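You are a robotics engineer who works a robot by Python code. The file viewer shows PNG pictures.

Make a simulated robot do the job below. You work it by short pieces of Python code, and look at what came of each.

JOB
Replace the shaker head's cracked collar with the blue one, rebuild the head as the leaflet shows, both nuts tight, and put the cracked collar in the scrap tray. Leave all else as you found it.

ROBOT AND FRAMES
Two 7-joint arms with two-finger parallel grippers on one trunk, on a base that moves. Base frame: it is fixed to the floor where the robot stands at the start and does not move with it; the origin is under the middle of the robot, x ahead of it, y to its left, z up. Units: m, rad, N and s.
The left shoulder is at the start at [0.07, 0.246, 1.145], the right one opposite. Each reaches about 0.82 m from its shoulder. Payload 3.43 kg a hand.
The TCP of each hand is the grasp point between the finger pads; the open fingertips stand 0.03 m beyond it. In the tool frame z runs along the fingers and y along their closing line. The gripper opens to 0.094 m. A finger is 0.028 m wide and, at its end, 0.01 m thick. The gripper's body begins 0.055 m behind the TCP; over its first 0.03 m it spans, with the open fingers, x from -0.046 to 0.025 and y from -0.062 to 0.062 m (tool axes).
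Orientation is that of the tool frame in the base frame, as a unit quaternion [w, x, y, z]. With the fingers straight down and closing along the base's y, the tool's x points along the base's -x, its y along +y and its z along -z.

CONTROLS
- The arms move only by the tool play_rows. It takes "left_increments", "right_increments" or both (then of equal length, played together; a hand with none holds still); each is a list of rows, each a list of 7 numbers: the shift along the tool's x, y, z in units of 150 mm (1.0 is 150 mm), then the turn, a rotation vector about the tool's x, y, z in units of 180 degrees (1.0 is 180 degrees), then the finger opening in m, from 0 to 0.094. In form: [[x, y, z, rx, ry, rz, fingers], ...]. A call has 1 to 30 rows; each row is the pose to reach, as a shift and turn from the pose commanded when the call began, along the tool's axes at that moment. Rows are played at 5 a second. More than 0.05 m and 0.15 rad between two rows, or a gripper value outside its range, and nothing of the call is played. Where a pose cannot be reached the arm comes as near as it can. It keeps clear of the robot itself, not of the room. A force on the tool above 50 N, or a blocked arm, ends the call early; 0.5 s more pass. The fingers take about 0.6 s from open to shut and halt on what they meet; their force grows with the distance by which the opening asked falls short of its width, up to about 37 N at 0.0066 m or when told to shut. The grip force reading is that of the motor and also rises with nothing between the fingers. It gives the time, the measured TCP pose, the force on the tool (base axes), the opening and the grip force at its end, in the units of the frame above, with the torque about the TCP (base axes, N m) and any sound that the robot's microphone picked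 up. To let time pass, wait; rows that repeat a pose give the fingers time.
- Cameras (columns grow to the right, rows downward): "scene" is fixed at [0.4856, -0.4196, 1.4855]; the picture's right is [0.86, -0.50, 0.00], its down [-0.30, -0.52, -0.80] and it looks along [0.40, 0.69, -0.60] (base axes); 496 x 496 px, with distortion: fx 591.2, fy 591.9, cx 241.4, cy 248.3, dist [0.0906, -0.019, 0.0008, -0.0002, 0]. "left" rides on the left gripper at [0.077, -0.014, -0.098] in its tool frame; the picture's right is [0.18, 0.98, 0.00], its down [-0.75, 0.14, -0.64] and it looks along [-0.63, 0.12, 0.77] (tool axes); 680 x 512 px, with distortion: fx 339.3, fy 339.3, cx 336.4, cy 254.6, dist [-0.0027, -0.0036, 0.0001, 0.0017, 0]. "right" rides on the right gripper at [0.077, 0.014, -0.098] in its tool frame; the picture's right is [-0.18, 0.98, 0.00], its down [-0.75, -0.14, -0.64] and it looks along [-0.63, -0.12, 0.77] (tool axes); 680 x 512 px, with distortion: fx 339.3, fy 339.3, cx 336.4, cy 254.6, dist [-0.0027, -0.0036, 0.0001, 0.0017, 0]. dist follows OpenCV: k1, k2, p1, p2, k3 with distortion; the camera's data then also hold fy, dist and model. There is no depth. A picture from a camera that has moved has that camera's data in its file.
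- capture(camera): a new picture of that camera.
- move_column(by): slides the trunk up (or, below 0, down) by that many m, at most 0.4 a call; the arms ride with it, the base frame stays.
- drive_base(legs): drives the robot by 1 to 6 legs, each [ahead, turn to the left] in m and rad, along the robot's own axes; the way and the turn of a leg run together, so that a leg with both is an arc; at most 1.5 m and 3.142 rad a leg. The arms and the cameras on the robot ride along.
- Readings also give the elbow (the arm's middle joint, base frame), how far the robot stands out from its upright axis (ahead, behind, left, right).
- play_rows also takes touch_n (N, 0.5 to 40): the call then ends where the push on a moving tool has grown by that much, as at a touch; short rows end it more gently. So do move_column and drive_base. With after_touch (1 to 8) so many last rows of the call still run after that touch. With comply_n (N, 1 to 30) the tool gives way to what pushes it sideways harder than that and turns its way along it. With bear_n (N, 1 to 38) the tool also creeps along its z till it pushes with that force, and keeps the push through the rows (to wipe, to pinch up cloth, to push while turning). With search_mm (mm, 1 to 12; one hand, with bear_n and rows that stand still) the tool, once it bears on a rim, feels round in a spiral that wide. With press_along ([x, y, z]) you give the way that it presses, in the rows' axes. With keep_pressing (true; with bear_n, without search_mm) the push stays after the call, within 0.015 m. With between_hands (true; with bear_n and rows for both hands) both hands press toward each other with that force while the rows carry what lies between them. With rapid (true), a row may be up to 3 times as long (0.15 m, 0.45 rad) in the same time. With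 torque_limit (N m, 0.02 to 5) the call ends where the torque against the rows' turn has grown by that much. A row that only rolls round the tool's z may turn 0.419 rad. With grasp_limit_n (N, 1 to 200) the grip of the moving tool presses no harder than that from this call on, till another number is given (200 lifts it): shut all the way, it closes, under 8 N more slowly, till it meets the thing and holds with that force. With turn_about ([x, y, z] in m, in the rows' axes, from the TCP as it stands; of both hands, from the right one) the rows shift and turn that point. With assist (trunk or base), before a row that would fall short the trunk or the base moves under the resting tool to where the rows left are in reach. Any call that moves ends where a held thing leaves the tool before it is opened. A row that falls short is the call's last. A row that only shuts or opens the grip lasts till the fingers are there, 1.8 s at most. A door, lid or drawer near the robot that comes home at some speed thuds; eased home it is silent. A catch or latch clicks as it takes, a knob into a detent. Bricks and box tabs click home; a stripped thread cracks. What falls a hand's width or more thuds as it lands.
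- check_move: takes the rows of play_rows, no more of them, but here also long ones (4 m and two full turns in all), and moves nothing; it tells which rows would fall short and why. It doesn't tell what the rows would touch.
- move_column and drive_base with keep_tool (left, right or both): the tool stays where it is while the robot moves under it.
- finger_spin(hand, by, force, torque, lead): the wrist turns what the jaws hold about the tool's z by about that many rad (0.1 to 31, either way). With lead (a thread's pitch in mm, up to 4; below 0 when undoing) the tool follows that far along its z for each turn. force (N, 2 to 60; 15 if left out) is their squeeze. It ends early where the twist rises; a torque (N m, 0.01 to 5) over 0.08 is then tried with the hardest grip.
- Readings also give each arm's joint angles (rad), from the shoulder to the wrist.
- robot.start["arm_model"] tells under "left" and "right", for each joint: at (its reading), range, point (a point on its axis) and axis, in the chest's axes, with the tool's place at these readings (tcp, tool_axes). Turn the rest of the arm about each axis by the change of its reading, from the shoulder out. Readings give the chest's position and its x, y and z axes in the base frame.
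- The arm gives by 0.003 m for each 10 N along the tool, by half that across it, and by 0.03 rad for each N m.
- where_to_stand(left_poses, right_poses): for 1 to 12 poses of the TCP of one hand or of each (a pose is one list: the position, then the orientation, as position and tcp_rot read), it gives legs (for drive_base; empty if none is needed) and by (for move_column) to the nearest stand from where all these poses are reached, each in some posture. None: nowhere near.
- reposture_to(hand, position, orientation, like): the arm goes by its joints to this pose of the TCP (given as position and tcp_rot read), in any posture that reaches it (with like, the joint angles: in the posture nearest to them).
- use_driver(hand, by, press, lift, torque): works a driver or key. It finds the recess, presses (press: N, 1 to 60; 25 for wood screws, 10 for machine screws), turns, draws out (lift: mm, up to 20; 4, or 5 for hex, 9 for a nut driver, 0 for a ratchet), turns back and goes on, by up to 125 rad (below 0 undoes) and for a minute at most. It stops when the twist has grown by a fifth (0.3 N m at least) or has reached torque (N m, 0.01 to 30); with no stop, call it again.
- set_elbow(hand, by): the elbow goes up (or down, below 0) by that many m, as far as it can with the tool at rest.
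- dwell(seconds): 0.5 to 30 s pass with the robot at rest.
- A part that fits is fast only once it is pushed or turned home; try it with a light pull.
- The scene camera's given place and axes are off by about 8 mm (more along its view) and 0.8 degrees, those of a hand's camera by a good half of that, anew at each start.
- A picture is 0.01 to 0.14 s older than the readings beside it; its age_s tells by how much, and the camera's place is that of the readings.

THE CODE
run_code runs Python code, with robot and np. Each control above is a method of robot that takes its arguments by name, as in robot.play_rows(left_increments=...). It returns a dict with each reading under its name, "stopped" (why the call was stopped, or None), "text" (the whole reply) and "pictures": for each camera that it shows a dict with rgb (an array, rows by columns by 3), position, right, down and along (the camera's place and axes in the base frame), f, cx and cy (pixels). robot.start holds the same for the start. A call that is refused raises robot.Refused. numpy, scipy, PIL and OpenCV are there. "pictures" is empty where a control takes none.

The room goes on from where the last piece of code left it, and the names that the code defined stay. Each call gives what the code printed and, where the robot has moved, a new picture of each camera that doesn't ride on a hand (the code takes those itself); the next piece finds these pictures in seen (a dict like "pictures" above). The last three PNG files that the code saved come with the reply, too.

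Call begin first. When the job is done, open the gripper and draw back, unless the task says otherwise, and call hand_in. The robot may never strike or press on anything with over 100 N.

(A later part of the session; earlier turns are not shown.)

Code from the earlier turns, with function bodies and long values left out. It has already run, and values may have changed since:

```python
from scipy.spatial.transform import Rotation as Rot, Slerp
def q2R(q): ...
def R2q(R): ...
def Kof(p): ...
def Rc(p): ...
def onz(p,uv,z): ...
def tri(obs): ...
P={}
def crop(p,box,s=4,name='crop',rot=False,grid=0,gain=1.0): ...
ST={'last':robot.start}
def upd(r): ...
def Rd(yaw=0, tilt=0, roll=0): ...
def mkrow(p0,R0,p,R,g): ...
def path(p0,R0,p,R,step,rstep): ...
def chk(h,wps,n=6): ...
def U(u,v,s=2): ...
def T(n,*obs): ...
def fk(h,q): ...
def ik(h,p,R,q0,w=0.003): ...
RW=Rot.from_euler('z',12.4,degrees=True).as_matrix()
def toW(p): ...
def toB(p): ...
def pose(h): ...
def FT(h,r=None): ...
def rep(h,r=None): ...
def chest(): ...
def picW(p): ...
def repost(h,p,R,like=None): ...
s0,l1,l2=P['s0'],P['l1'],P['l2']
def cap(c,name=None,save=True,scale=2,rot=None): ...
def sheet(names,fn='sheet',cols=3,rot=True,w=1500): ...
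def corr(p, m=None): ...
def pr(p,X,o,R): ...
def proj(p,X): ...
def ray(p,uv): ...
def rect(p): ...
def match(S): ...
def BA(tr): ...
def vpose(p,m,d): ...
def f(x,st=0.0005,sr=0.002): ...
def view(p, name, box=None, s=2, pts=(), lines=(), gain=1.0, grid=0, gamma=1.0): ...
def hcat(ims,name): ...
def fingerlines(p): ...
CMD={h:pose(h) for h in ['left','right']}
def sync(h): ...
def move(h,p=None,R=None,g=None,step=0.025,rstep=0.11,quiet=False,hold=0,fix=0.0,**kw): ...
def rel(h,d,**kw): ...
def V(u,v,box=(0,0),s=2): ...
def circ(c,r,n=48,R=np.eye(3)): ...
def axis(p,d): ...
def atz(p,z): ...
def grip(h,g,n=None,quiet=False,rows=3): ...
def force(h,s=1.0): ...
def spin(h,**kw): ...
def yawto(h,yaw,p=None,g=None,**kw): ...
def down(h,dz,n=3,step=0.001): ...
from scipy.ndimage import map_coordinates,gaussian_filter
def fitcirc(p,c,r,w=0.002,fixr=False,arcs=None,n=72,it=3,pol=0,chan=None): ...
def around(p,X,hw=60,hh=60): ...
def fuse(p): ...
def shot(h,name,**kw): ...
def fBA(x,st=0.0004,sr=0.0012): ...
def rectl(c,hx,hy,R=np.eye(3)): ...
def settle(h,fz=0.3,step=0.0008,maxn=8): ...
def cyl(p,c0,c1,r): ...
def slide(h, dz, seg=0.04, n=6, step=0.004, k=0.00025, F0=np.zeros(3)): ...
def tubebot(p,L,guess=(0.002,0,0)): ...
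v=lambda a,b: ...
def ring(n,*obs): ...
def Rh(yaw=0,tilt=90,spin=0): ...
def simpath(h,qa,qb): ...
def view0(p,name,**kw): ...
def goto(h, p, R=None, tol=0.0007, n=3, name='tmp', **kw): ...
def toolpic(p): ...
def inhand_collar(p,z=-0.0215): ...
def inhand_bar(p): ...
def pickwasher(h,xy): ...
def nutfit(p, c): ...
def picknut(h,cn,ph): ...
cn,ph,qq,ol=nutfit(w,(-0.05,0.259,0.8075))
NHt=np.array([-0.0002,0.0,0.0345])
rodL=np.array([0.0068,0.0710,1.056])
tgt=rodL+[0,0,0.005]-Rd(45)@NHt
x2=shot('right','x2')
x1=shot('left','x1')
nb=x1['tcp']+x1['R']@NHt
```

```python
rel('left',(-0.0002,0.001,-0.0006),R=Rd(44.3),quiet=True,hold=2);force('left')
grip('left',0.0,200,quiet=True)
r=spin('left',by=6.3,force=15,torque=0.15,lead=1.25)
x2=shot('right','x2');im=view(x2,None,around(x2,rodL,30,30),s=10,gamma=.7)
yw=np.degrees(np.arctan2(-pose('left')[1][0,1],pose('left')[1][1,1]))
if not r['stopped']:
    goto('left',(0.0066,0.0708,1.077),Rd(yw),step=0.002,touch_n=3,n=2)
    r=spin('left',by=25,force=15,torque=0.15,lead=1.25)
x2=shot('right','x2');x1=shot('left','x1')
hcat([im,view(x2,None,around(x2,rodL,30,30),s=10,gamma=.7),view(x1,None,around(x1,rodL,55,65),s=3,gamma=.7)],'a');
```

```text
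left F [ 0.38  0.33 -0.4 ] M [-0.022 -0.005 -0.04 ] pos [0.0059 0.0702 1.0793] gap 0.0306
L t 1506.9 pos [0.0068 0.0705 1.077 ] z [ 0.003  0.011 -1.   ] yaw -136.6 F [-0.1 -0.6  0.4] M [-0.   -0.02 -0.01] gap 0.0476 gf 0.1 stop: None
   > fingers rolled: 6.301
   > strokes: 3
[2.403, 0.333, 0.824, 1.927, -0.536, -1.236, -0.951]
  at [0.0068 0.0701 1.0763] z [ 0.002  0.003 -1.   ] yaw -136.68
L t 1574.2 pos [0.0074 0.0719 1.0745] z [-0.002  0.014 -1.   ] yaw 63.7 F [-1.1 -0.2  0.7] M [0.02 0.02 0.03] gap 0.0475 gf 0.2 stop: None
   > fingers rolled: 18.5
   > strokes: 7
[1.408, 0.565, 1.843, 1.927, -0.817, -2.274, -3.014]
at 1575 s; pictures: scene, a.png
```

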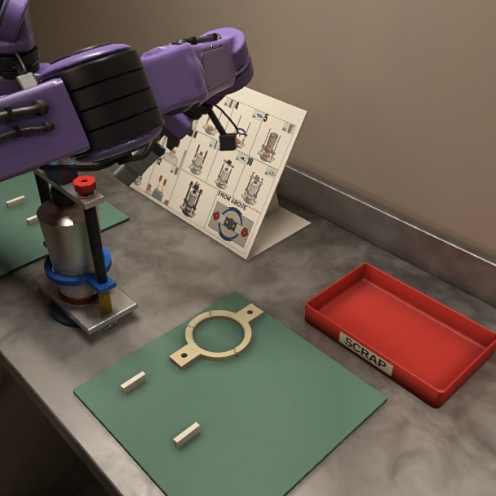

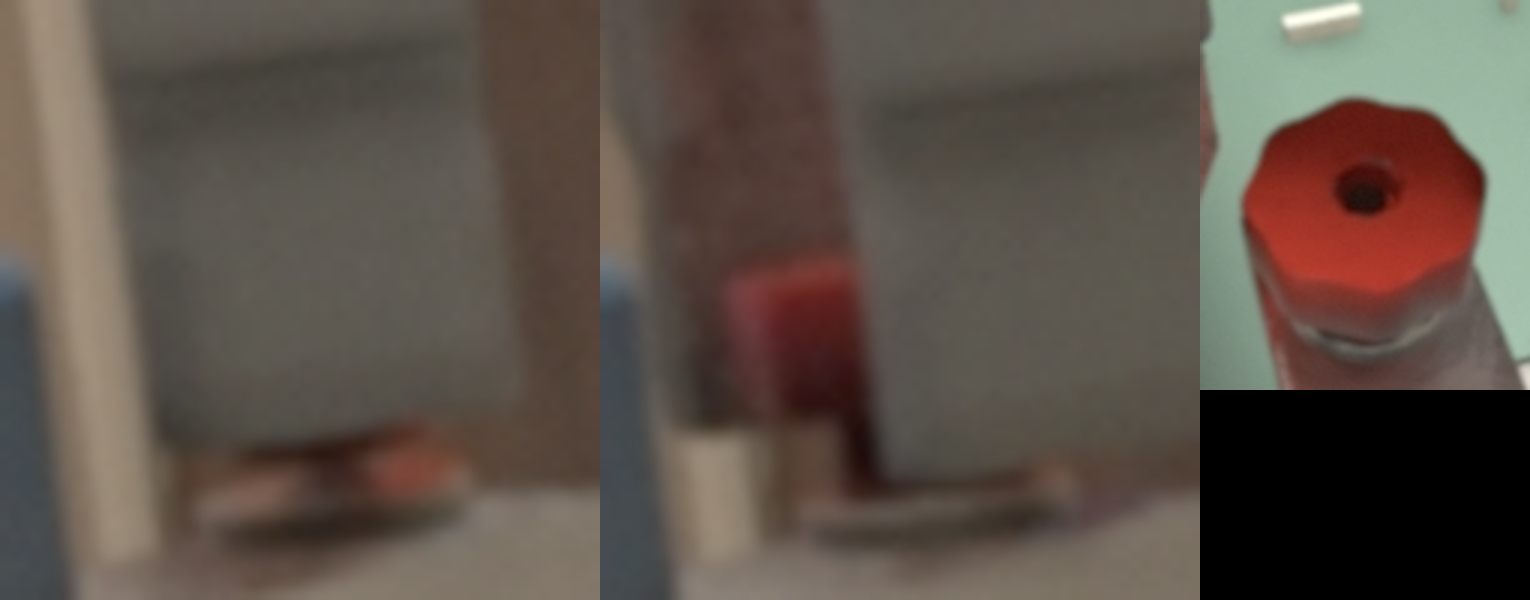

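```python
pN=np.array([0.0067,0.0708,1.073])
for yw in (150,-120,-30): move('left',pN,Rd(yw),rstep=0.14,quiet=True)
goto('left',pN,Rd(-30),step=0.002,touch_n=3,n=2);print(ST['last']['left_joint angles'])
r=spin('left',by=6,force=15,torque=0.15,lead=1.25)
x2=shot('right','x2');x1=shot('left','x1')
hcat([view(x2,None,around(x2,rodL,30,30),s=10,gamma=.7),view(x1,None,around(x1,rodL,55,65),s=4,gamma=.7)],'a');
```

```text
at [0.007  0.0708 1.0731] z [-0.002  0.    -1.   ] yaw -29.99
[2.267, 0.442, 0.967, 1.927, -0.642, -1.374, 1.042]
L t 1598.5 pos [0.0073 0.0717 1.0711] z [-0.004  0.002 -1.   ] yaw -36.4 F [-0.3 -0.3 -0.5] M [0.   0.02 0.01] gap 0.0479 gf 0.1 stop: the twist at the wrist rose to the torque asked for
   > fingers rolled: 0.0
   > strokes: 2
   > stopped: the twist at the wrist rose to the torque asked for
[2.267, 0.438, 0.962, 1.923, -0.641, -1.37, 0.922]
at 1600 s; pictures: scene, a.png
```

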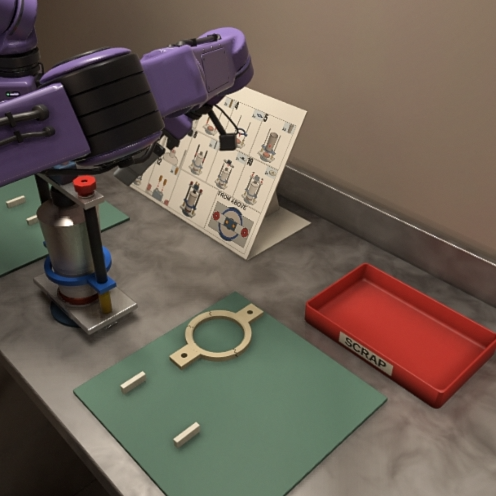

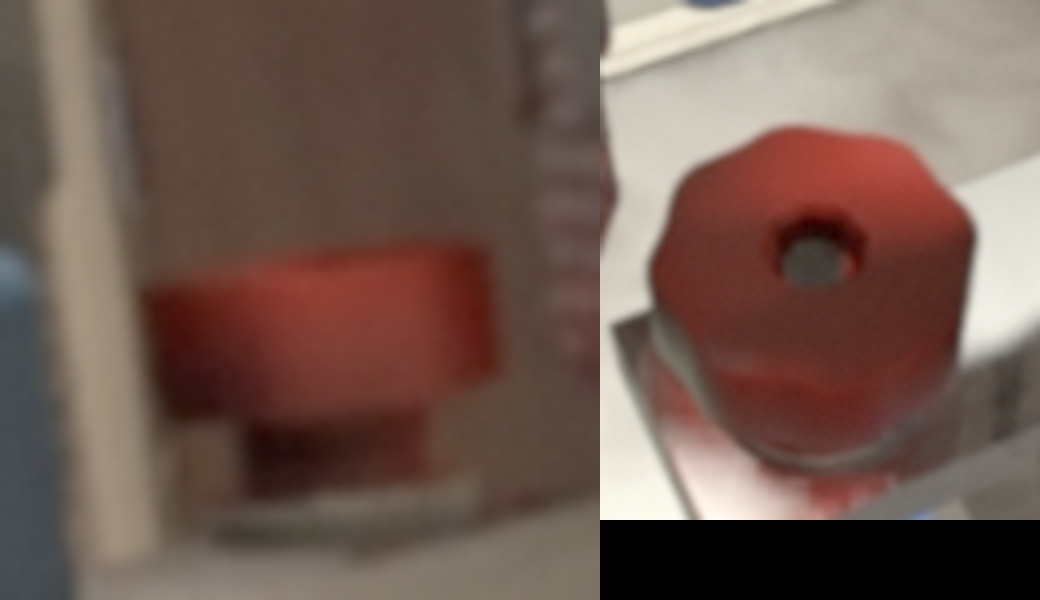

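```python
def nutphase(p,c):
    cn,ph,qq,ol=nutfit(p,c);return cn,ph,qq
def gripnut(h,c,yaw0):
    w=shot(h,'tn');cn,ph,qq=nutphase(w,c);yaw=ph+22.5+45*round((yaw0-ph-22.5)/45);print(cn,round(ph,1),qq,yaw)
    move(h,CMD[h][0]+np.r_[(cn-atz(w,c[2]))[:2],1.072-w['tcp'][2]],Rd(yaw),quiet=True,hold=1)
    grip(h,0.0,200,rows=5,quiet=True);F=force(h)
    if np.hypot(*F[:2])>1.5: rel(h,np.r_[np.clip(F[:2]*0.00025,-.001,.001),0],quiet=True,hold=2);force(h)
def twist(h,lim,dstep=1.0,maxdeg=40):
    tot=0
    while tot<maxdeg:
        move(h,None,Rot.from_euler('z',-dstep,degrees=True).as_matrix()@CMD[h][1],quiet=True,hold=3);tot+=dstep
        F,M=FT(h);R=pose(h)[1];snd=[l for l in ST['last']['text'].split('\n') if 'sound' in l.lower()]
        print(tot,'yaw',np.degrees(np.arctan2(-R[0,1],R[1,1])).round(1),'Mz',M[2].round(2),'F',F.round(1),'gap',ST['last'][h+'_finger_gap'],snd)
        if abs(M[2])>=lim or ST['last']['stopped'] or snd: break
gripnut('left',(0.0068,0.071,1.058),-20)
twist('left',0.4,dstep=1.0,maxdeg=15)
```

```text
[0.0071 0.0717 1.058 ] 30.5 1.0 -37.010096099919174
left F [-1.5  -0.29  0.2 ] M [-0.008  0.012  0.03 ] pos [0.0064 0.0704 1.073 ] gap 0.0303
left F [1.45 2.86 0.2 ] M [ 0.005 -0.022  0.02 ] pos [0.0064 0.0704 1.073 ] gap 0.0303
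1.0 yaw -37.8 Mz 0.07 F [1.8 3.3 2.9] gap 0.0303 []
2.0 yaw -38.6 Mz 0.11 F [ 1.8 -0.4  2.7] gap 0.0303 []
3.0 yaw -39.6 Mz 0.13 F [1.9 3.  3.4] gap 0.0303 []
4.0 yaw -40.5 Mz 0.11 F [-1.5  3.6  1.1] gap 0.0303 []
5.0 yaw -41.9 Mz 0.09 F [-0.5  1.1 -0.1] gap 0.0303 []
6.0 yaw -42.7 Mz 0.13 F [-0.6 -0.4 -0.4] gap 0.0303 []
7.0 yaw -43.6 Mz 0.12 F [0.2 0.4 2.5] gap 0.0303 []
8.0 yaw -44.6 Mz 0.16 F [0.2 0.7 3.5] gap 0.0303 []
9.0 yaw -45.8 Mz 0.14 F [1.1 2.  2.9] gap 0.0303 []
10.0 yaw -46.6 Mz 0.1 F [0.8 1.3 1.1] gap 0.0303 []
11.0 yaw -47.6 Mz 0.13 F [2.2 2.2 0.3] gap 0.0303 []
12.0 yaw -48.8 Mz 0.13 F [-0.1  1.1  0.1] gap 0.0303 []
13.0 yaw -49.6 Mz 0.07 F [1.6 2.1 0.4] gap 0.0303 []
14.0 yaw -50.6 Mz 0.15 F [0.8 2.4 0.5] gap 0.0303 []
15.0 yaw -51.6 Mz 0.1 F [1.7 1.8 1.3] gap 0.0303 []
at 1618 s; pictures: scene
```

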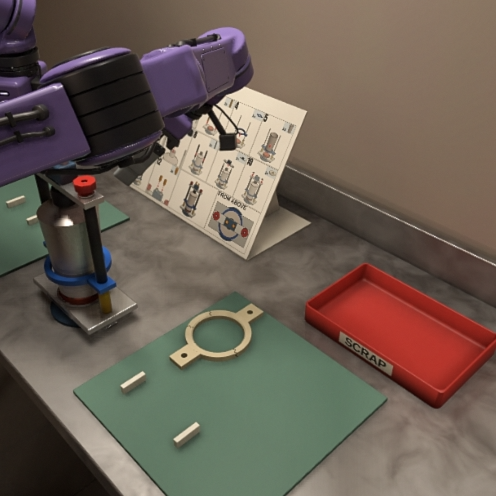

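```python
twist('left',0.35,dstep=4.0,maxdeg=100)
x1=shot('left','x1');print(nutphase(x1,(0.0068,0.071,1.058)));view(x1,'a',around(x1,rodL,55,65),s=4,gamma=.7);
```

```text
4.0 yaw -55.7 Mz 0.15 F [1.7 2.  1. ] gap 0.0303 []
8.0 yaw -59.8 Mz 0.16 F [2.  1.9 0.7] gap 0.0303 []
12.0 yaw -63.7 Mz 0.14 F [2.8 0.6 0.5] gap 0.0303 []
16.0 yaw -67.7 Mz 0.13 F [2.4 0.3 1.3] gap 0.0303 []
20.0 yaw -71.6 Mz 0.19 F [2.8 0.2 4.1] gap 0.0303 []
24.0 yaw -75.4 Mz 0.19 F [ 2.8 -0.6  2.4] gap 0.0303 []
28.0 yaw -79.6 Mz 0.17 F [ 1.3 -2.5  0.4] gap 0.0303 []
32.0 yaw -83.4 Mz 0.18 F [ 1.5 -2.3  0.4] gap 0.0303 []
36.0 yaw -87.4 Mz 0.18 F [-0.   0.3  0.2] gap 0.0303 []
40.0 yaw -91.5 Mz 0.21 F [ 1.4 -0.7 -1.2] gap 0.0303 []
44.0 yaw -95.3 Mz 0.19 F [ 2.4 -0.8  0.1] gap 0.0303 []
48.0 yaw -99.3 Mz 0.19 F [ 3.  -1.2  0.7] gap 0.0303 []
52.0 yaw -103.4 Mz 0.17 F [3.1 0.5 1.3] gap 0.0303 []
56.0 yaw -107.3 Mz 0.2 F [-0.5 -0.8  1.4] gap 0.0303 []
60.0 yaw -111.6 Mz 0.22 F [ 1.4 -1.4 -0.3] gap 0.0303 []
64.0 yaw -115.5 Mz 0.23 F [1.8 1.8 0.3] gap 0.0303 []
68.0 yaw -119.4 Mz 0.2 F [2.1 2.1 0.7] gap 0.0303 []
72.0 yaw -123.3 Mz 0.22 F [1.1 0.8 0.7] gap 0.0303 []
76.0 yaw -127.3 Mz 0.25 F [1.4 1.9 1.1] gap 0.0303 []
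80.0 yaw -131.7 Mz 0.27 F [4.1 0.7 2.1] gap 0.0303 []
84.0 yaw -135.5 Mz 0.29 F [0.2 1.2 2.6] gap 0.0303 []
88.0 yaw -139.4 Mz 0.25 F [-0.6  0.3 -0.1] gap 0.0303 []
92.0 yaw -143.2 Mz 0.21 F [ 2.  -2.3  0.6] gap 0.0303 []
96.0 yaw -147.6 Mz 0.24 F [ 3.1 -0.8 -1.2] gap 0.0303 []
100.0 yaw -151.3 Mz 0.26 F [ 2.3 -1.5  1. ] gap 0.0303 []
(array([0.0068, 0.0701, 1.058 ]), np.float64(5.6971632026792545), np.float64(0.7368421052631579))
at 1641 s; pictures: scene, a.png
```

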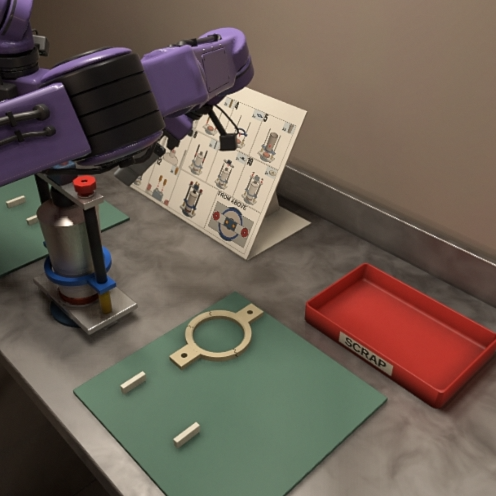

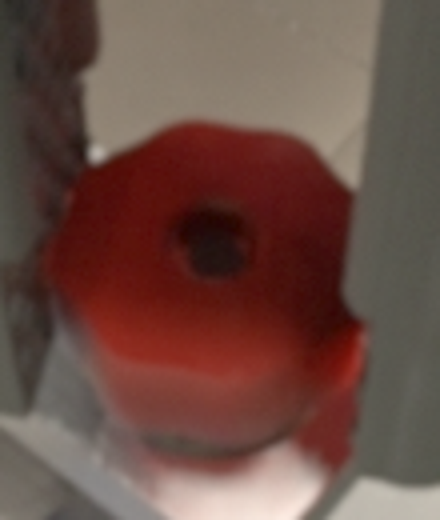

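```python
P['snugL']=P['x2']
grip('left',0.046,quiet=True);move('left',None,Rd(-90),rstep=0.14,quiet=True);move('left',None,Rd(-37),rstep=0.14,quiet=True)
goto('left',(0.0068,0.0708,1.0725),Rd(-37),step=0.002,touch_n=3,n=2)
x2=shot('right','x2')
def prof(p,z0=1.02,z1=1.07,off=0.0):
    zs=np.arange(z0,z1,0.0001);o=corr(p)[0];d=np.array([0.0068,0.071])-o[:2];d/=np.linalg.norm(d);n=np.array([-d[1],d[0]]);out=0
    for a in np.linspace(-.004,.004,9)+off:
        uv=proj(p,np.c_[np.full_like(zs,0.0068+n[0]*a),np.full_like(zs,0.071+n[1]*a),zs]);out=out+np.array([map_coordinates(p['rgb'][...,c].astype(float),[uv[:,1],uv[:,0]],order=1) for c in range(3)]).T/9
    return zs,out
for n in ['snugL','x2']:
    zs,o=prof(P[n]);red=gaussian_filter(o[:,0]-o[:,1],2);g=np.gradient(red);gl=np.gradient(gaussian_filter(o[:,1],2))
    m=zs>1.052;m2=(zs>1.03)&(zs<1.0365);m3=(zs>1.0365)&(zs<1.043);print(n,'top',zs[m][g[m].argmin()],'washer dark',zs[m2][o[m2,1].argmin()],'washer top',zs[m3][gl[m3].argmin()])
hcat([view(P[n],None,around(P[n],rodL,30,30),s=10,gamma=.7) for n in ['snugL','x2']],'a');
```

```text
at [0.0063 0.0707 1.0722] z [-0.001  0.    -1.   ] yaw -36.93
snugL top 1.0596999999999956 washer dark 1.0353999999999983 washer top 1.038999999999998
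x2 top 1.0588999999999957 washer dark 1.0348999999999984 washer top 1.038399999999998
at 1647 s; pictures: scene, a.png
```

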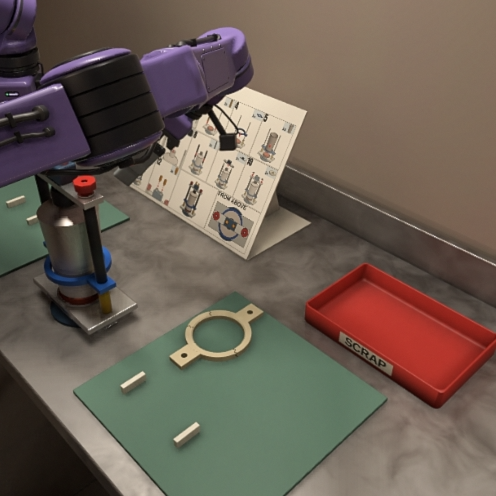

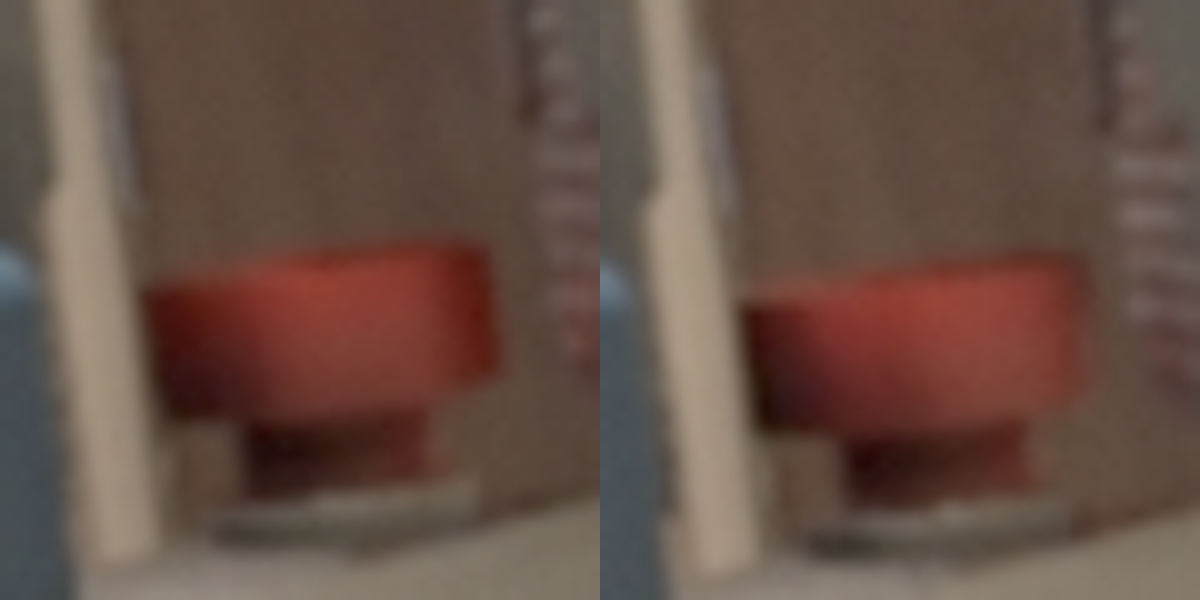

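```python
move('left',None,Rd(20),rstep=0.14,quiet=True);goto('left',(0.0068,0.0708,1.0725),Rd(20),step=0.002,touch_n=3,n=1)
gripnut('left',(0.0068,0.071,1.058),20)
twist('left',0.45,dstep=5.0,maxdeg=150)
```

```text
at [0.0064 0.0722 1.0726] z [ 0.008  0.001 -1.   ] yaw 20.09
[0.0059 0.0711 1.058 ] 6.3 0.9824561403508771 28.77568697176274
left F [-0.87 -0.22  1.  ] M [-0.025  0.026  0.04 ] pos [0.007  0.0718 1.0726] gap 0.0305
5.0 yaw 24.3 Mz 0.29 F [1.9 1.3 0.5] gap 0.0302 []
10.0 yaw 19.3 Mz 0.31 F [0.3 2.3 0.6] gap 0.0304 []
15.0 yaw 14.9 Mz 0.54 F [0.9 2.2 1.2] gap 0.0305 []
at 1658 s; pictures: scene
```

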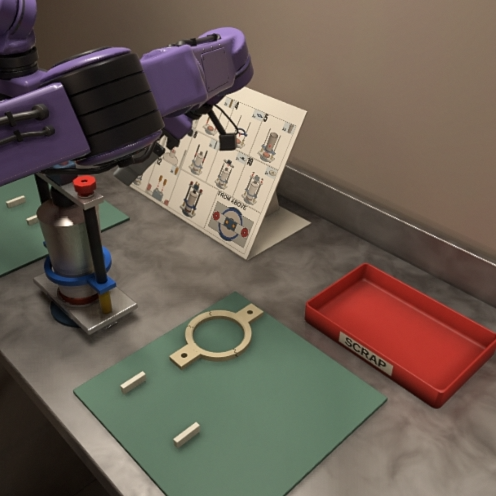

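```python
twist('left',0.62,dstep=1.0,maxdeg=3)
move('left',None,Rot.from_euler('z',1.0,degrees=True).as_matrix()@CMD['left'][1],quiet=True,hold=1)
grip('left',0.046,quiet=True);x1=shot('left','x1');print(nutphase(x1,(0.0068,0.071,1.058)))
print('original phases',nutphase(P['nutL_tight'],(0.0068,0.0705,1.058)),nutphase(P['nutR_tight'],(0.008,-0.0725,1.058)),nutphase(P['h3'],(0.0068,0.0705,1.058)))
```

```text
1.0 yaw 13.5 Mz 0.55 F [0.7 1.5 0.3] gap 0.0305 []
2.0 yaw 12.6 Mz 0.49 F [-0.1  1.4  2.6] gap 0.0305 []
3.0 yaw 11.8 Mz 0.52 F [-0.9  2.   2.6] gap 0.0308 []
(array([0.0071, 0.072 , 1.058 ]), np.float64(39.42724370679815), np.float64(0.8596491228070176))
original phases (array([0.0058, 0.0706, 1.058 ]), np.float64(44.56407745857654), np.float64(0.8245614035087719)) (array([ 0.0089, -0.0728,  1.058 ]), np.float64(0.11524535644851373), np.float64(0.7017543859649122)) (array([0.0068, 0.0709, 1.058 ]), np.float64(1.0477249088028884), np.float64(0.9122807017543859))
at 1662 s; pictures: scene
```

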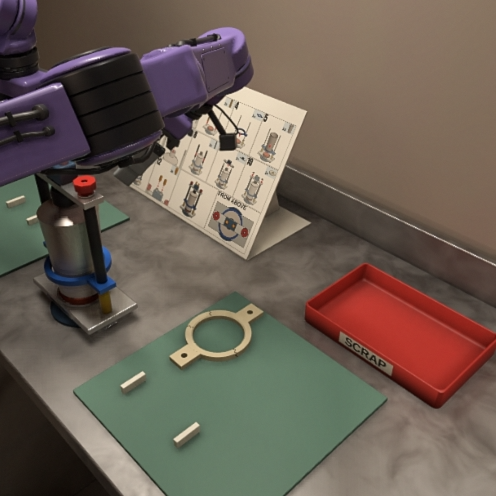

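```python
rel('left',(0,0,0.075),quiet=True,step=0.01);move('left',(0.02,0.26,1.15),Rd(-20),g=0.094,quiet=True)
move('right',(0.125,-0.12,1.11),Rd(135,30),quiet=True);move('right',(0.05,-0.13,1.15),Rd(130,0),g=0.046,quiet=True);move('right',(0.008,-0.0728,1.14),Rd(130),quiet=True);sync('right')
goto('right',(0.008,-0.0728,1.095),Rd(130),step=0.005,n=1);goto('right',(0.008,-0.0728,1.0725),Rd(130),step=0.003,touch_n=3,n=1)
gripnut('right',(0.008,-0.0728,1.058),130)
twist('right',0.42,dstep=5.0,maxdeg=200)
```

```text
at [ 0.0059 -0.0742  1.0944] z [-0.002 -0.007 -1.   ] yaw 130.0
  at [ 0.0097 -0.0716  1.0727] z [-0.002  0.005 -1.   ] yaw 129.89
[ 0.0074 -0.0719  1.058 ] 44.2 0.9824561403508771 111.69480204057244
right F [2.08 1.08 0.4 ] M [-0.014 -0.017  0.01 ] pos [ 0.0077 -0.0733  1.0709] gap 0.0304
right F [1.96 1.92 0.6 ] M [ 0.022  0.005 -0.04 ] pos [ 0.0077 -0.0733  1.0709] gap 0.0304
5.0 yaw 106.9 Mz 0.09 F [1.8 1.5 0.5] gap 0.0304 []
10.0 yaw 101.7 Mz 0.14 F [3.1 3.5 0.4] gap 0.0304 []
15.0 yaw 97.1 Mz 0.13 F [ 3.4  2.9 -0.6] gap 0.0304 []
20.0 yaw 92.0 Mz 0.16 F [ 3.7  1.6 -0.4] gap 0.0305 []
25.0 yaw 86.9 Mz 0.16 F [ 2.1  2.8 -0.1] gap 0.0305 []
30.0 yaw 81.7 Mz 0.12 F [ 4.   2.9 -0.7] gap 0.0305 []
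35.0 yaw 76.8 Mz 0.2 F [5.3 1.2 3.3] gap 0.0305 []
40.0 yaw 71.8 Mz 0.17 F [7.5 1.7 1.1] gap 0.0305 []
45.0 yaw 67.0 Mz 0.23 F [7.2 0.1 0.1] gap 0.0305 []
50.0 yaw 61.9 Mz 0.19 F [3.9 0.2 0.2] gap 0.0303 []
55.0 yaw 56.9 Mz 0.19 F [4.1 2.6 0.2] gap 0.0302 []
60.0 yaw 51.9 Mz 0.18 F [ 2.8  1.1 -0.4] gap 0.0302 []
65.0 yaw 46.8 Mz 0.12 F [ 2.6  0.2 -0.8] gap 0.0302 []
70.0 yaw 42.0 Mz 0.19 F [2.8 2.1 1.2] gap 0.0302 []
75.0 yaw 36.9 Mz 0.18 F [ 2.3 -0.3  0.4] gap 0.0302 []
80.0 yaw 32.0 Mz 0.17 F [ 2.9 -0.2  2.4] gap 0.0302 []
85.0 yaw 27.1 Mz 0.17 F [3.  0.8 1.1] gap 0.0302 []
90.0 yaw 22.3 Mz 0.25 F [ 3.5 -0.5  0.5] gap 0.0299 []
95.0 yaw 17.1 Mz 0.25 F [ 2.   1.3 -0.8] gap 0.0299 []
100.0 yaw 12.1 Mz 0.25 F [4.5 2.7 0.9] gap 0.0299 []
105.0 yaw 7.2 Mz 0.24 F [5.  1.8 3.2] gap 0.0299 []
110.0 yaw 2.4 Mz 0.2 F [3.4 1.6 1.6] gap 0.0299 []
115.0 yaw -2.9 Mz 0.22 F [3.  1.9 0.3] gap 0.0299 []
120.0 yaw -7.8 Mz 0.27 F [ 2.5  4.1 -0.6] gap 0.0299 []
125.0 yaw -12.7 Mz 0.3 F [2.1 1.6 0.3] gap 0.0299 []
130.0 yaw -17.8 Mz 0.33 F [2.7 2.2 0. ] gap 0.0299 []
135.0 yaw -22.8 Mz 0.27 F [ 2.9 -0.8 -0.7] gap 0.0299 []
140.0 yaw -27.5 Mz 0.49 F [3.4 0.4 0.2] gap 0.0299 []
at 1709 s; pictures: scene
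```

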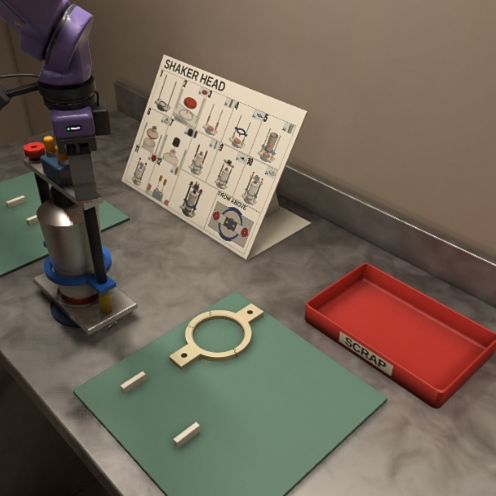

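```python
twist('right',0.6,dstep=1.0,maxdeg=3)
move('right',None,Rot.from_euler('z',1.0,degrees=True).as_matrix()@CMD['right'][1],quiet=True,hold=1)
grip('right',0.046,quiet=True);x1=shot('right','x1');print(nutphase(x1,(0.008,-0.0728,1.058)))
rel('right',(0,0,0.075),quiet=True,step=0.01);move('right',(0.04,-0.26,1.15),Rd(0),g=0.094,quiet=True)
move('left',(0.0068,0.0708,1.14),Rd(-28),g=0.046,quiet=True);sync('left')
goto('left',(0.0068,0.0708,1.095),Rd(-28),step=0.005,n=1);goto('left',(0.0068,0.0708,1.0725),Rd(-28),step=0.003,touch_n=3,n=1)
gripnut('left',(0.0068,0.071,1.058),-28)
twist('left',0.48,dstep=1.5,maxdeg=9)
move('left',None,Rot.from_euler('z',1.0,degrees=True).as_matrix()@CMD['left'][1],quiet=True,hold=1)
grip('left',0.046,quiet=True);x1=shot('left','x1');print(nutphase(x1,(0.0068,0.071,1.058)))
```

```text
1.0 yaw -28.5 Mz 0.58 F [ 3.1  3.4 -0.4] gap 0.0299 []
2.0 yaw -29.3 Mz 0.59 F [2.6 1.8 0. ] gap 0.0305 []
3.0 yaw -30.2 Mz 0.66 F [2.6 3.2 0.2] gap 0.0305 []
(array([ 0.009 , -0.0727,  1.058 ]), np.float64(2.283291032344494), np.float64(0.9649122807017544))
  at [0.0052 0.0715 1.0953] z [ 0.002 -0.001 -1.   ] yaw -28.1
  at [0.0058 0.0711 1.0735] z [ 0.002  0.    -1.   ] yaw -28.16
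[0.0057 0.0714 1.058 ] 39.4 0.9824561403508771 -28.10098643604654
left F [-1.96 -1.92  0.  ] M [-0.06   0.054  0.   ] pos [0.0071 0.0705 1.0708] gap 0.0306
left F [ 0.79 -0.58  0.7 ] M [ 0.001  0.051 -0.03 ] pos [0.0071 0.0705 1.0708] gap 0.0306
1.5 yaw -29.2 Mz 0.28 F [-0.3  0.3 -0.8] gap 0.0302 []
3.0 yaw -31.0 Mz 0.16 F [ 0.1  0.8 -0.3] gap 0.0301 []
4.5 yaw -32.2 Mz 0.29 F [0.6 2.3 2.7] gap 0.0303 []
6.0 yaw -33.7 Mz 0.34 F [0.  3.5 0.4] gap 0.0302 []
7.5 yaw -35.0 Mz 0.41 F [-0.2  0.1  0.5] gap 0.0299 []
9.0 yaw -36.1 Mz 0.52 F [-1.4 -0.8  0. ] gap 0.0299 []
(array([0.0068, 0.0707, 1.058 ]), np.float64(40.23682498738258), np.float64(1.0))
at 1740 s; pictures: scene
```

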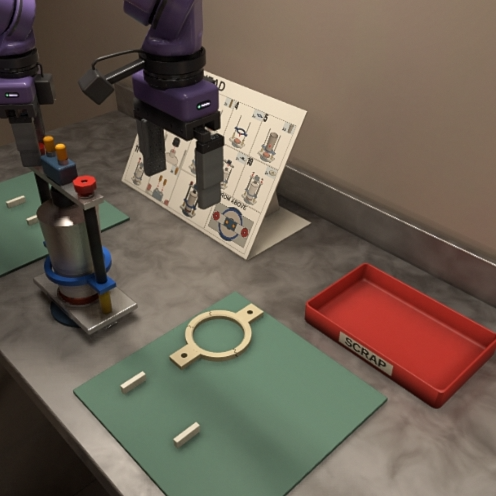

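```python
rel('left',(0,0,0.075),quiet=True,step=0.01);move('left',(0.0,0.30,1.16),Rd(0),g=0.094,quiet=True)
move('right',(0.16,-0.36,1.02),Rd(0,12),quiet=True);y1=shot('right','y1')
view(y1,'a',(100,150,600,512),s=2.5,grid=20)
for n,uv in dict(a=(305.5,303),b=(366,264),c=(441,392),d=(499,338)).items(): print(n,onz(s0,uv,0.815))
```

```text
a [ 0.2625 -0.2879  0.815 ]
b [ 0.4243 -0.2906  0.815 ]
c [ 0.2634 -0.5437  0.815 ]
d [ 0.4245 -0.5451  0.815 ]
at 1748 s; pictures: scene, a.png
```

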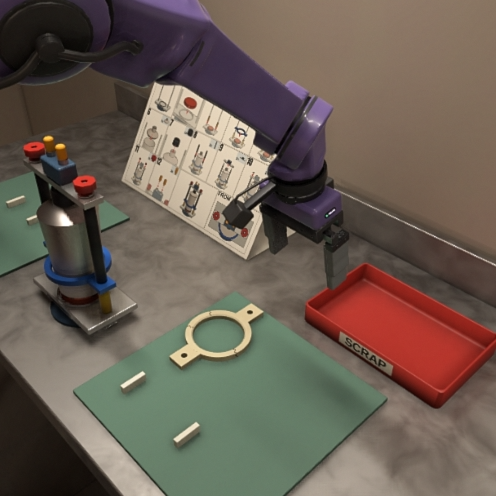

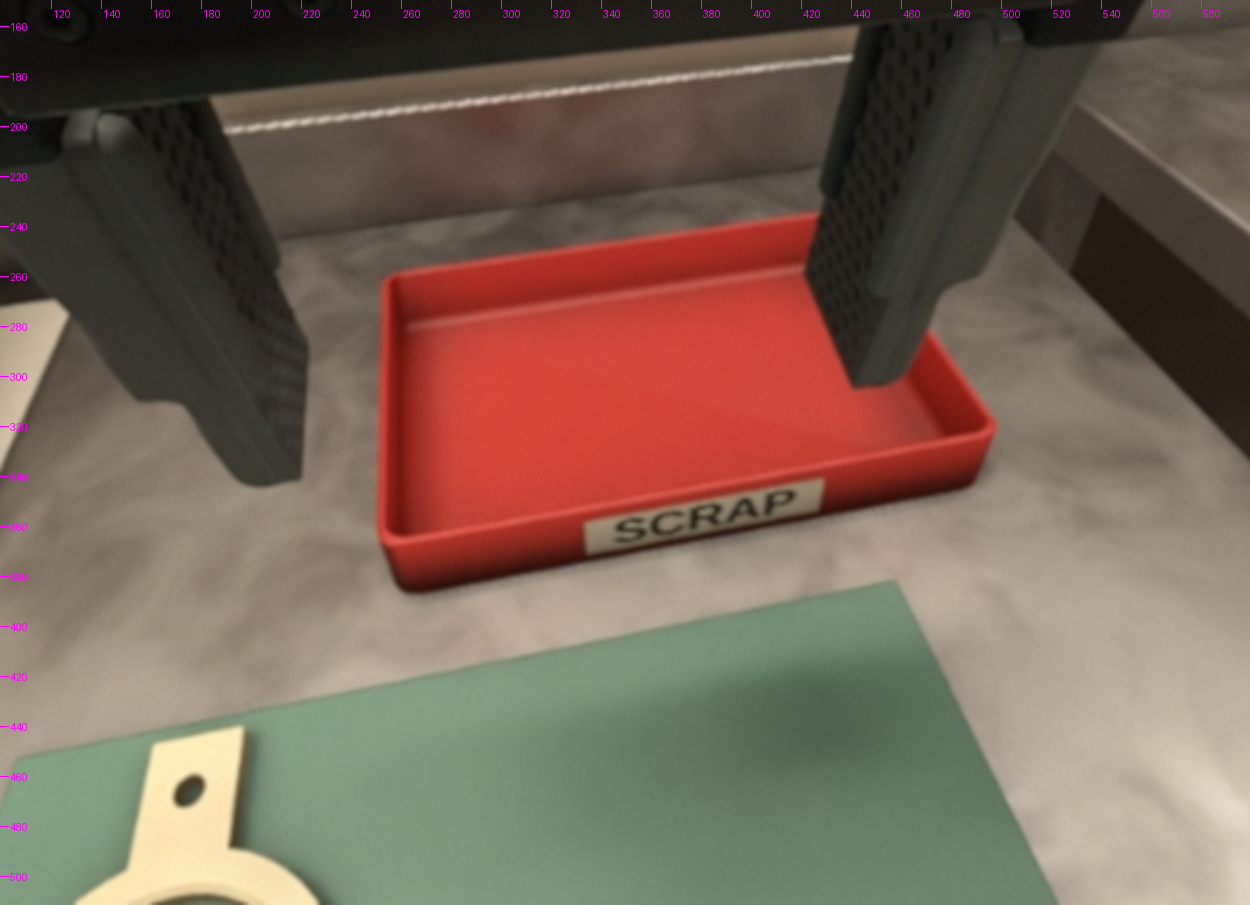

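```python
move('right',(0.118,-0.18,0.95),Rd(0),g=0.032,quiet=True);sync('right')
y2=goto('right',(0.118,-0.18,0.86),Rd(0),name='y2',step=0.01,n=2)
co,ro,qq=fitcirc(y2,(0.118,-0.227,0.798),0.054,w=0.003,arcs=[(200,340)],n=120,fixr=True);print(co,qq)
assert qq>0.7
goto('right',(co[0],co[1]+0.0468,0.828),Rd(0),step=0.005,touch_n=3,n=2)
down('right',0.016,n=2.5,step=0.0008);rel('right',(0,0,0.0005),quiet=True,hold=1)
grip('right',0.0,200,rows=5);rel('right',(0,0,0.04),step=0.005,quiet=True)
move('right',(0.12,-0.26,0.98),Rd(20),quiet=True);move('right',(0.10,-0.40,1.04),Rd(90))
y3=shot('right','y3');view(y3,'a',s=1.2)
q=R2q(RW@Rd(90));print(robot.where_to_stand(right_poses=[[float(v) for v in toB((0.30,-0.41,z))]+q for z in (0.815,0.9)])['text'])
```

```text
at [ 0.119  -0.1783  0.8607] z [-0.003 -0.001 -1.   ] yaw 0.13
[ 0.1202 -0.2268  0.798 ] 0.9787234042553191
  at [ 0.1204 -0.1808  0.8292] z [ 0.003  0.006 -1.   ] yaw -0.27
R t 1763.4 pos [ 0.1224 -0.1804  0.8177] z [ 0.002  0.004 -1.   ] yaw -0.3 F [-0.1  0.4  0.7] M [-0.03  0.01 -0.01] gap 0.0321 gf 0.1 stop: stopped in row 17 (right hand): the force on the tool changed by as much as was asked; the commanded pose now lies on the row's line, as far along as the tool got
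   > stopped in row 17 (right hand): the force on the tool changed by as much as was asked; the commanded pose now lies on the row's line, as far along as the tool got
     err mm [ 2.6 -2.2  6.6] mrad [2. 4. 1.]
R t 1765.5 pos [ 0.121  -0.1795  0.8189] z [ 0.003  0.006 -1.   ] yaw -0.3 F [-0.7  0.5  0.8] M [ 0.01 -0.01  0.01] gap 0.0121 gf 36.8 stop: None
R t 1772.5 pos [ 0.0973 -0.3993  1.0406] z [-0.002 -0.004 -1.   ] yaw 90.2 F [-0.1 -0.5 -0.9] M [0.01 0.02 0.01] gap 0.0121 gf 37.3 stop: None
     err mm [-2.7  0.7  0.6] mrad [-4.  2.  3.]
legs: [[0.0, -0.321], [0.2372, 0.0], [0.0, 0.321]]
by: 0.0
at 1773 s; pictures: scene, a.png
```

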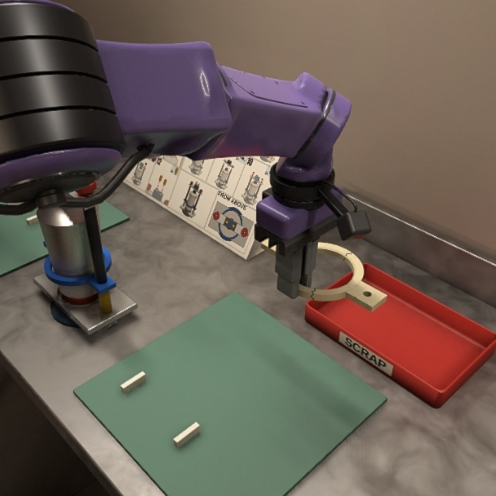

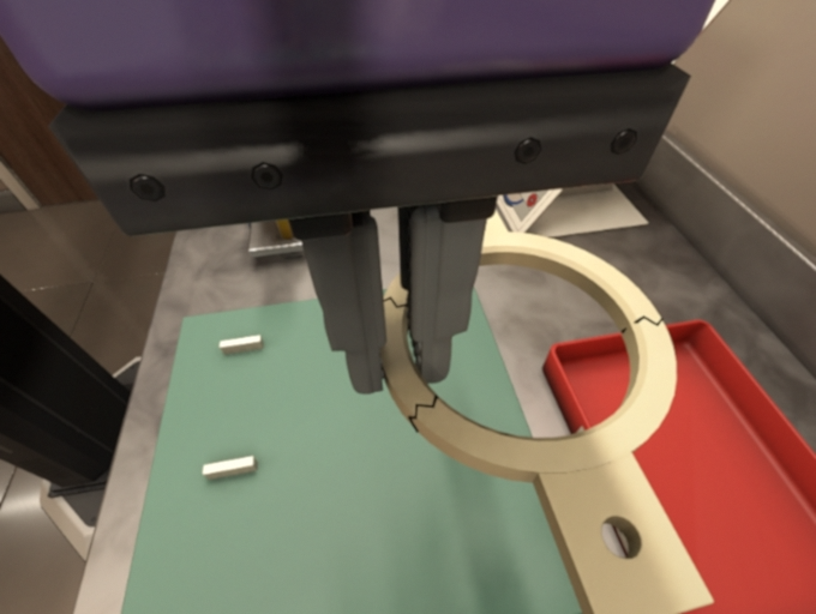

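```python
r=upd(robot.drive_base(legs=[[0.13,0.0]]));print(r['stopped'],r['robot x, y, heading']);rep('right')
if not r['stopped']:
    r=upd(robot.move_column(by=-0.10));rep('right');rep('left');print(chest()[0])
sync('left');sync('right')
chk('right',[((0.30,-0.415,0.92),Rd(90)),((0.30,-0.415,0.81),Rd(90))])
```

```text
None [0.355, 0.3358, 0.22]
R t 1775.0 pos [ 0.2261 -0.3984  1.0396] z [ 0.004 -0.002 -1.   ] yaw 90.1 F [-0.1  0.3 -0.5] M [-0.01  0.   -0.02] gap 0.0121 gf 37.3 stop: None
R t 1776.8 pos [ 0.2268 -0.3986  0.9412] z [ 0.001 -0.004 -1.   ] yaw 90.1 F [ 0.2 -0.4  0.1] M [-0.03  0.04 -0.01] gap 0.0121 gf 37.0 stop: None
L t 1776.8 pos [0.1255 0.3014 1.0583] z [ 0.004 -0.    -1.   ] yaw -0.1 F [-0.2  0.1 -0.9] M [-0.02 -0.02  0.01] gap 0.0941 gf 0.0 stop: None
[-0.2979  0.0013  1.1202]
every row is in reach
at 1777 s; pictures: scene
```

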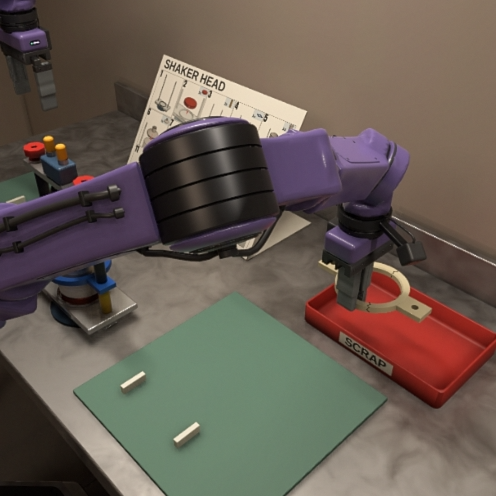

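```python
move('right',(0.298,-0.416,0.92),Rd(90),quiet=True);move('right',(0.298,-0.416,0.865),step=0.01)
y4=shot('right','y4');view(y4,'a',s=1.5,lines=[rectl((0.343,-0.416,0.815),.081,.128)]);
```

```text
R t 1780.0 pos [ 0.2976 -0.4155  0.8643] z [ 0.001 -0.002 -1.   ] yaw 90.1 F [ 0.   0.  -0.3] M [0.02 0.02 0.  ] gap 0.0121 gf 37.1 stop: None
     err mm [-0.4  0.5 -0.7] mrad [-2. -1.  2.]
at 1780 s; pictures: scene, a.png
```

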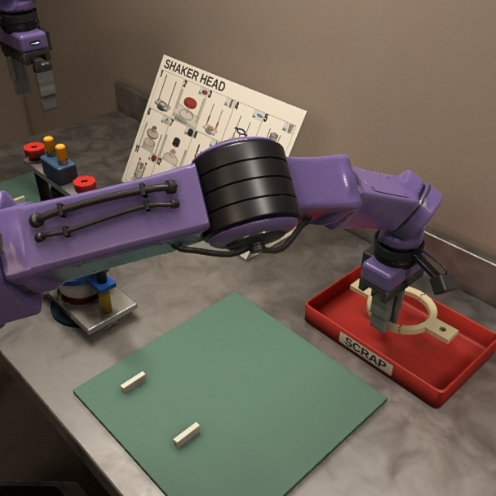

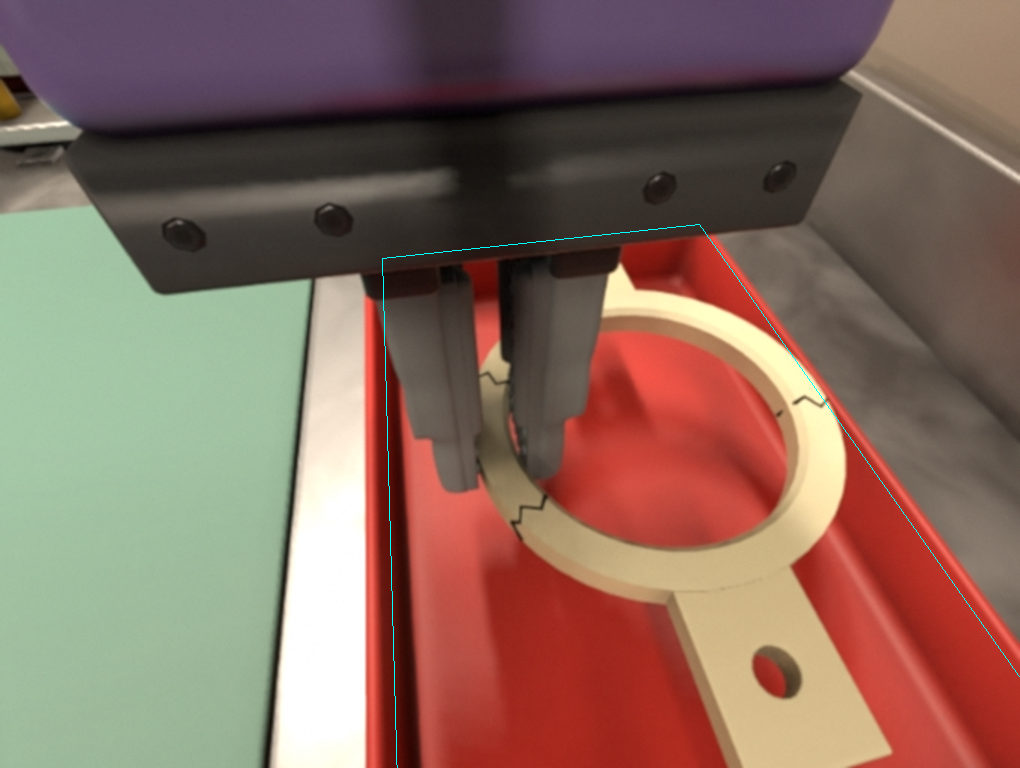

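```python
rep('right')
r=rel('right',(0,0,-0.03),touch_n=3,step=0.004)
rep('right')
r=down('right',0.025,n=2.5,step=0.0008)
rep('right')
print(force('right'))
shot('right','r_tray_down')
```

```text
R t 1780.5 pos [ 0.2973 -0.4155  0.8642] z [ 0.001 -0.002 -1.   ] yaw 90.1 F [ 0.3 -0.3 -1.3] M [-0.03  0.04 -0.01] gap 0.0121 gf 37.0 stop: None
R t 1782.5 pos [ 0.2983 -0.4155  0.8333] z [ 0.001 -0.002 -1.   ] yaw 90.1 F [-0.4 -1.2 -1. ] M [0.02 0.03 0.02] gap 0.0121 gf 37.5 stop: None
     err mm [ 0.3  0.5 -1.7] mrad [-2. -1.  2.]
R t 1782.5 pos [ 0.2983 -0.4155  0.8333] z [ 0.001 -0.002 -1.   ] yaw 90.1 F [-0.4 -1.2 -1. ] M [0.02 0.03 0.02] gap 0.0121 gf 37.5 stop: None
R t 1788.7 pos [ 0.2981 -0.4143  0.8139] z [ 0.003 -0.    -1.   ] yaw 90.1 F [0.6 0.6 0.3] M [0.07 0.02 0.01] gap 0.0121 gf 37.2 stop: stopped in row 28 (right hand): the force on the tool changed by as much as was asked; the commanded pose now lies on the row's line, as far along as the tool got
   > stopped in row 28 (right hand): the force on the tool changed by as much as was asked; the commanded pose now lies on the row's line, as far along as the tool got
     err mm [0.1 1.7 3.9] mrad [-0. -3.  2.]
R t 1788.7 pos [ 0.2981 -0.4143  0.8139] z [ 0.003 -0.    -1.   ] yaw 90.1 F [0.6 0.6 0.3] M [0.07 0.02 0.01] gap 0.0121 gf 37.2 stop: stopped in row 28 (right hand): the force on the tool changed by as much as was asked; the commanded pose now lies on the row's line, as far along as the tool got
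   > stopped in row 28 (right hand): the force on the tool changed by as much as was asked; the commanded pose now lies on the row's line, as far along as the tool got
right F [-0.76  0.27  0.4 ] M [0.069 0.036 0.   ] pos [ 0.2981 -0.4143  0.8139] gap 0.0121
[-0.7599  0.2695  0.4   ]
at 1790 s; pictures: scene
```

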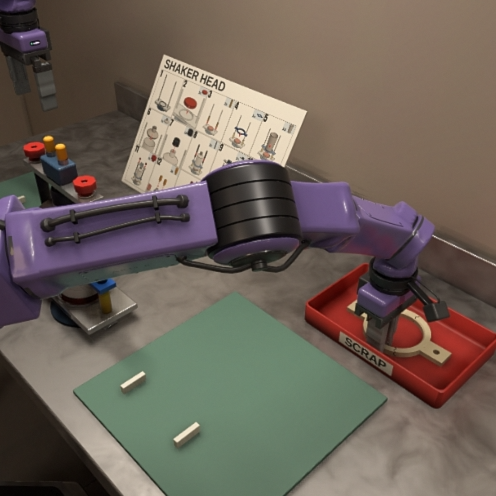

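```python
from PIL import Image
p=robot.capture(camera='right')['pictures']['right']
Image.fromarray(p['rgb']).save('a.png')
s=seen['scene']['rgb']
Image.fromarray(s[240:420,290:496]).resize((824,720),Image.LANCZOS).save('b.png')
s0=robot.start['pictures']['scene']['rgb']
Image.fromarray(s0).save('c.png')
```

```text
at 1790 s; pictures: a.png, b.png, c.png
```

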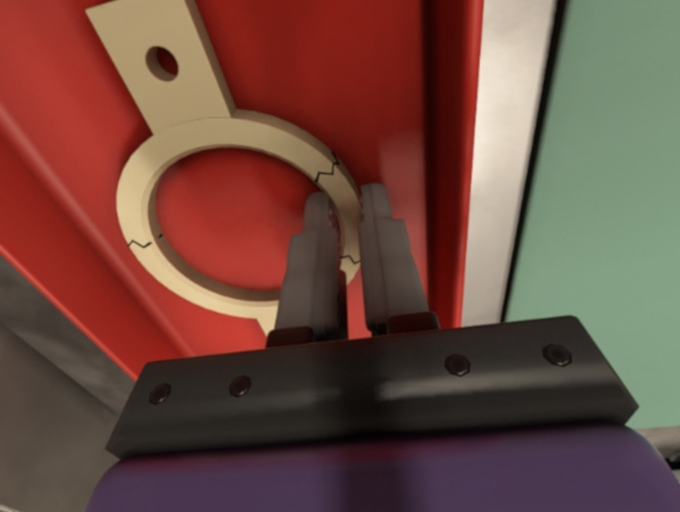

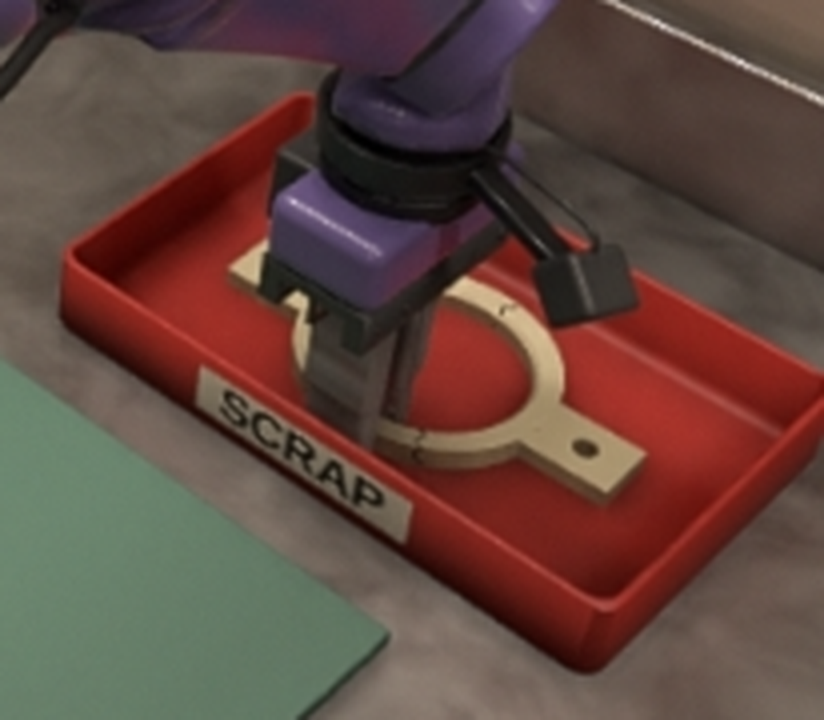

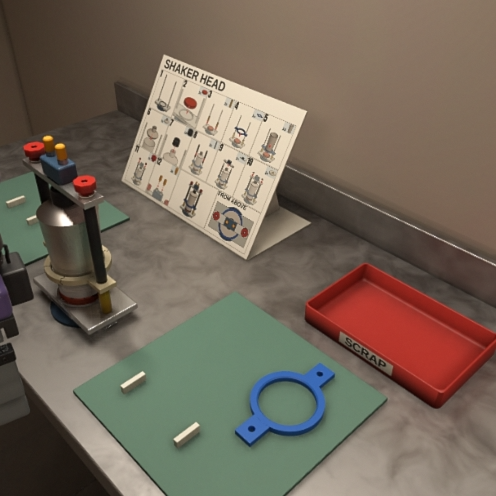

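```python
grip('right',0.024)
upd(robot.dwell(seconds=0.6))
rel('right',(0,0,0.03),step=0.004,touch_n=4)
rep('right')
rel('right',(0,0,0.08),step=0.015)
cap('right','r_tray_after',scale=1.3)
```

```text
R t 1790.9 pos [ 0.2982 -0.4143  0.8137] z [ 0.003 -0.    -1.   ] yaw 90.1 F [ 0.5  0.5 -0.5] M [ 0.01 -0.01  0.03] gap 0.0243 gf 0.0 stop: None
R t 1793.7 pos [ 0.2979 -0.4163  0.8456] z [ 0.004 -0.002 -1.   ] yaw 90.1 F [-0.3 -0.9  0.5] M [ 0.02 -0.01 -0.02] gap 0.0243 gf 0.1 stop: None
     err mm [-0.2 -2.   1.7] mrad [-2. -1. -0.]
R t 1793.7 pos [ 0.2979 -0.4163  0.8456] z [ 0.004 -0.002 -1.   ] yaw 90.1 F [-0.3 -0.9  0.5] M [ 0.02 -0.01 -0.02] gap 0.0243 gf 0.1 stop: None
R t 1795.4 pos [ 0.2974 -0.4164  0.9227] z [ 0.004 -0.002 -1.   ] yaw 90.1 F [-0.3  1.  -0.2] M [-0.01 -0.02 -0.02] gap 0.0243 gf 0.1 stop: None
     err mm [-0.7 -2.1 -1.2] mrad [-2. -1. -0.]
at 1795 s; pictures: scene, r_tray_after.png
```

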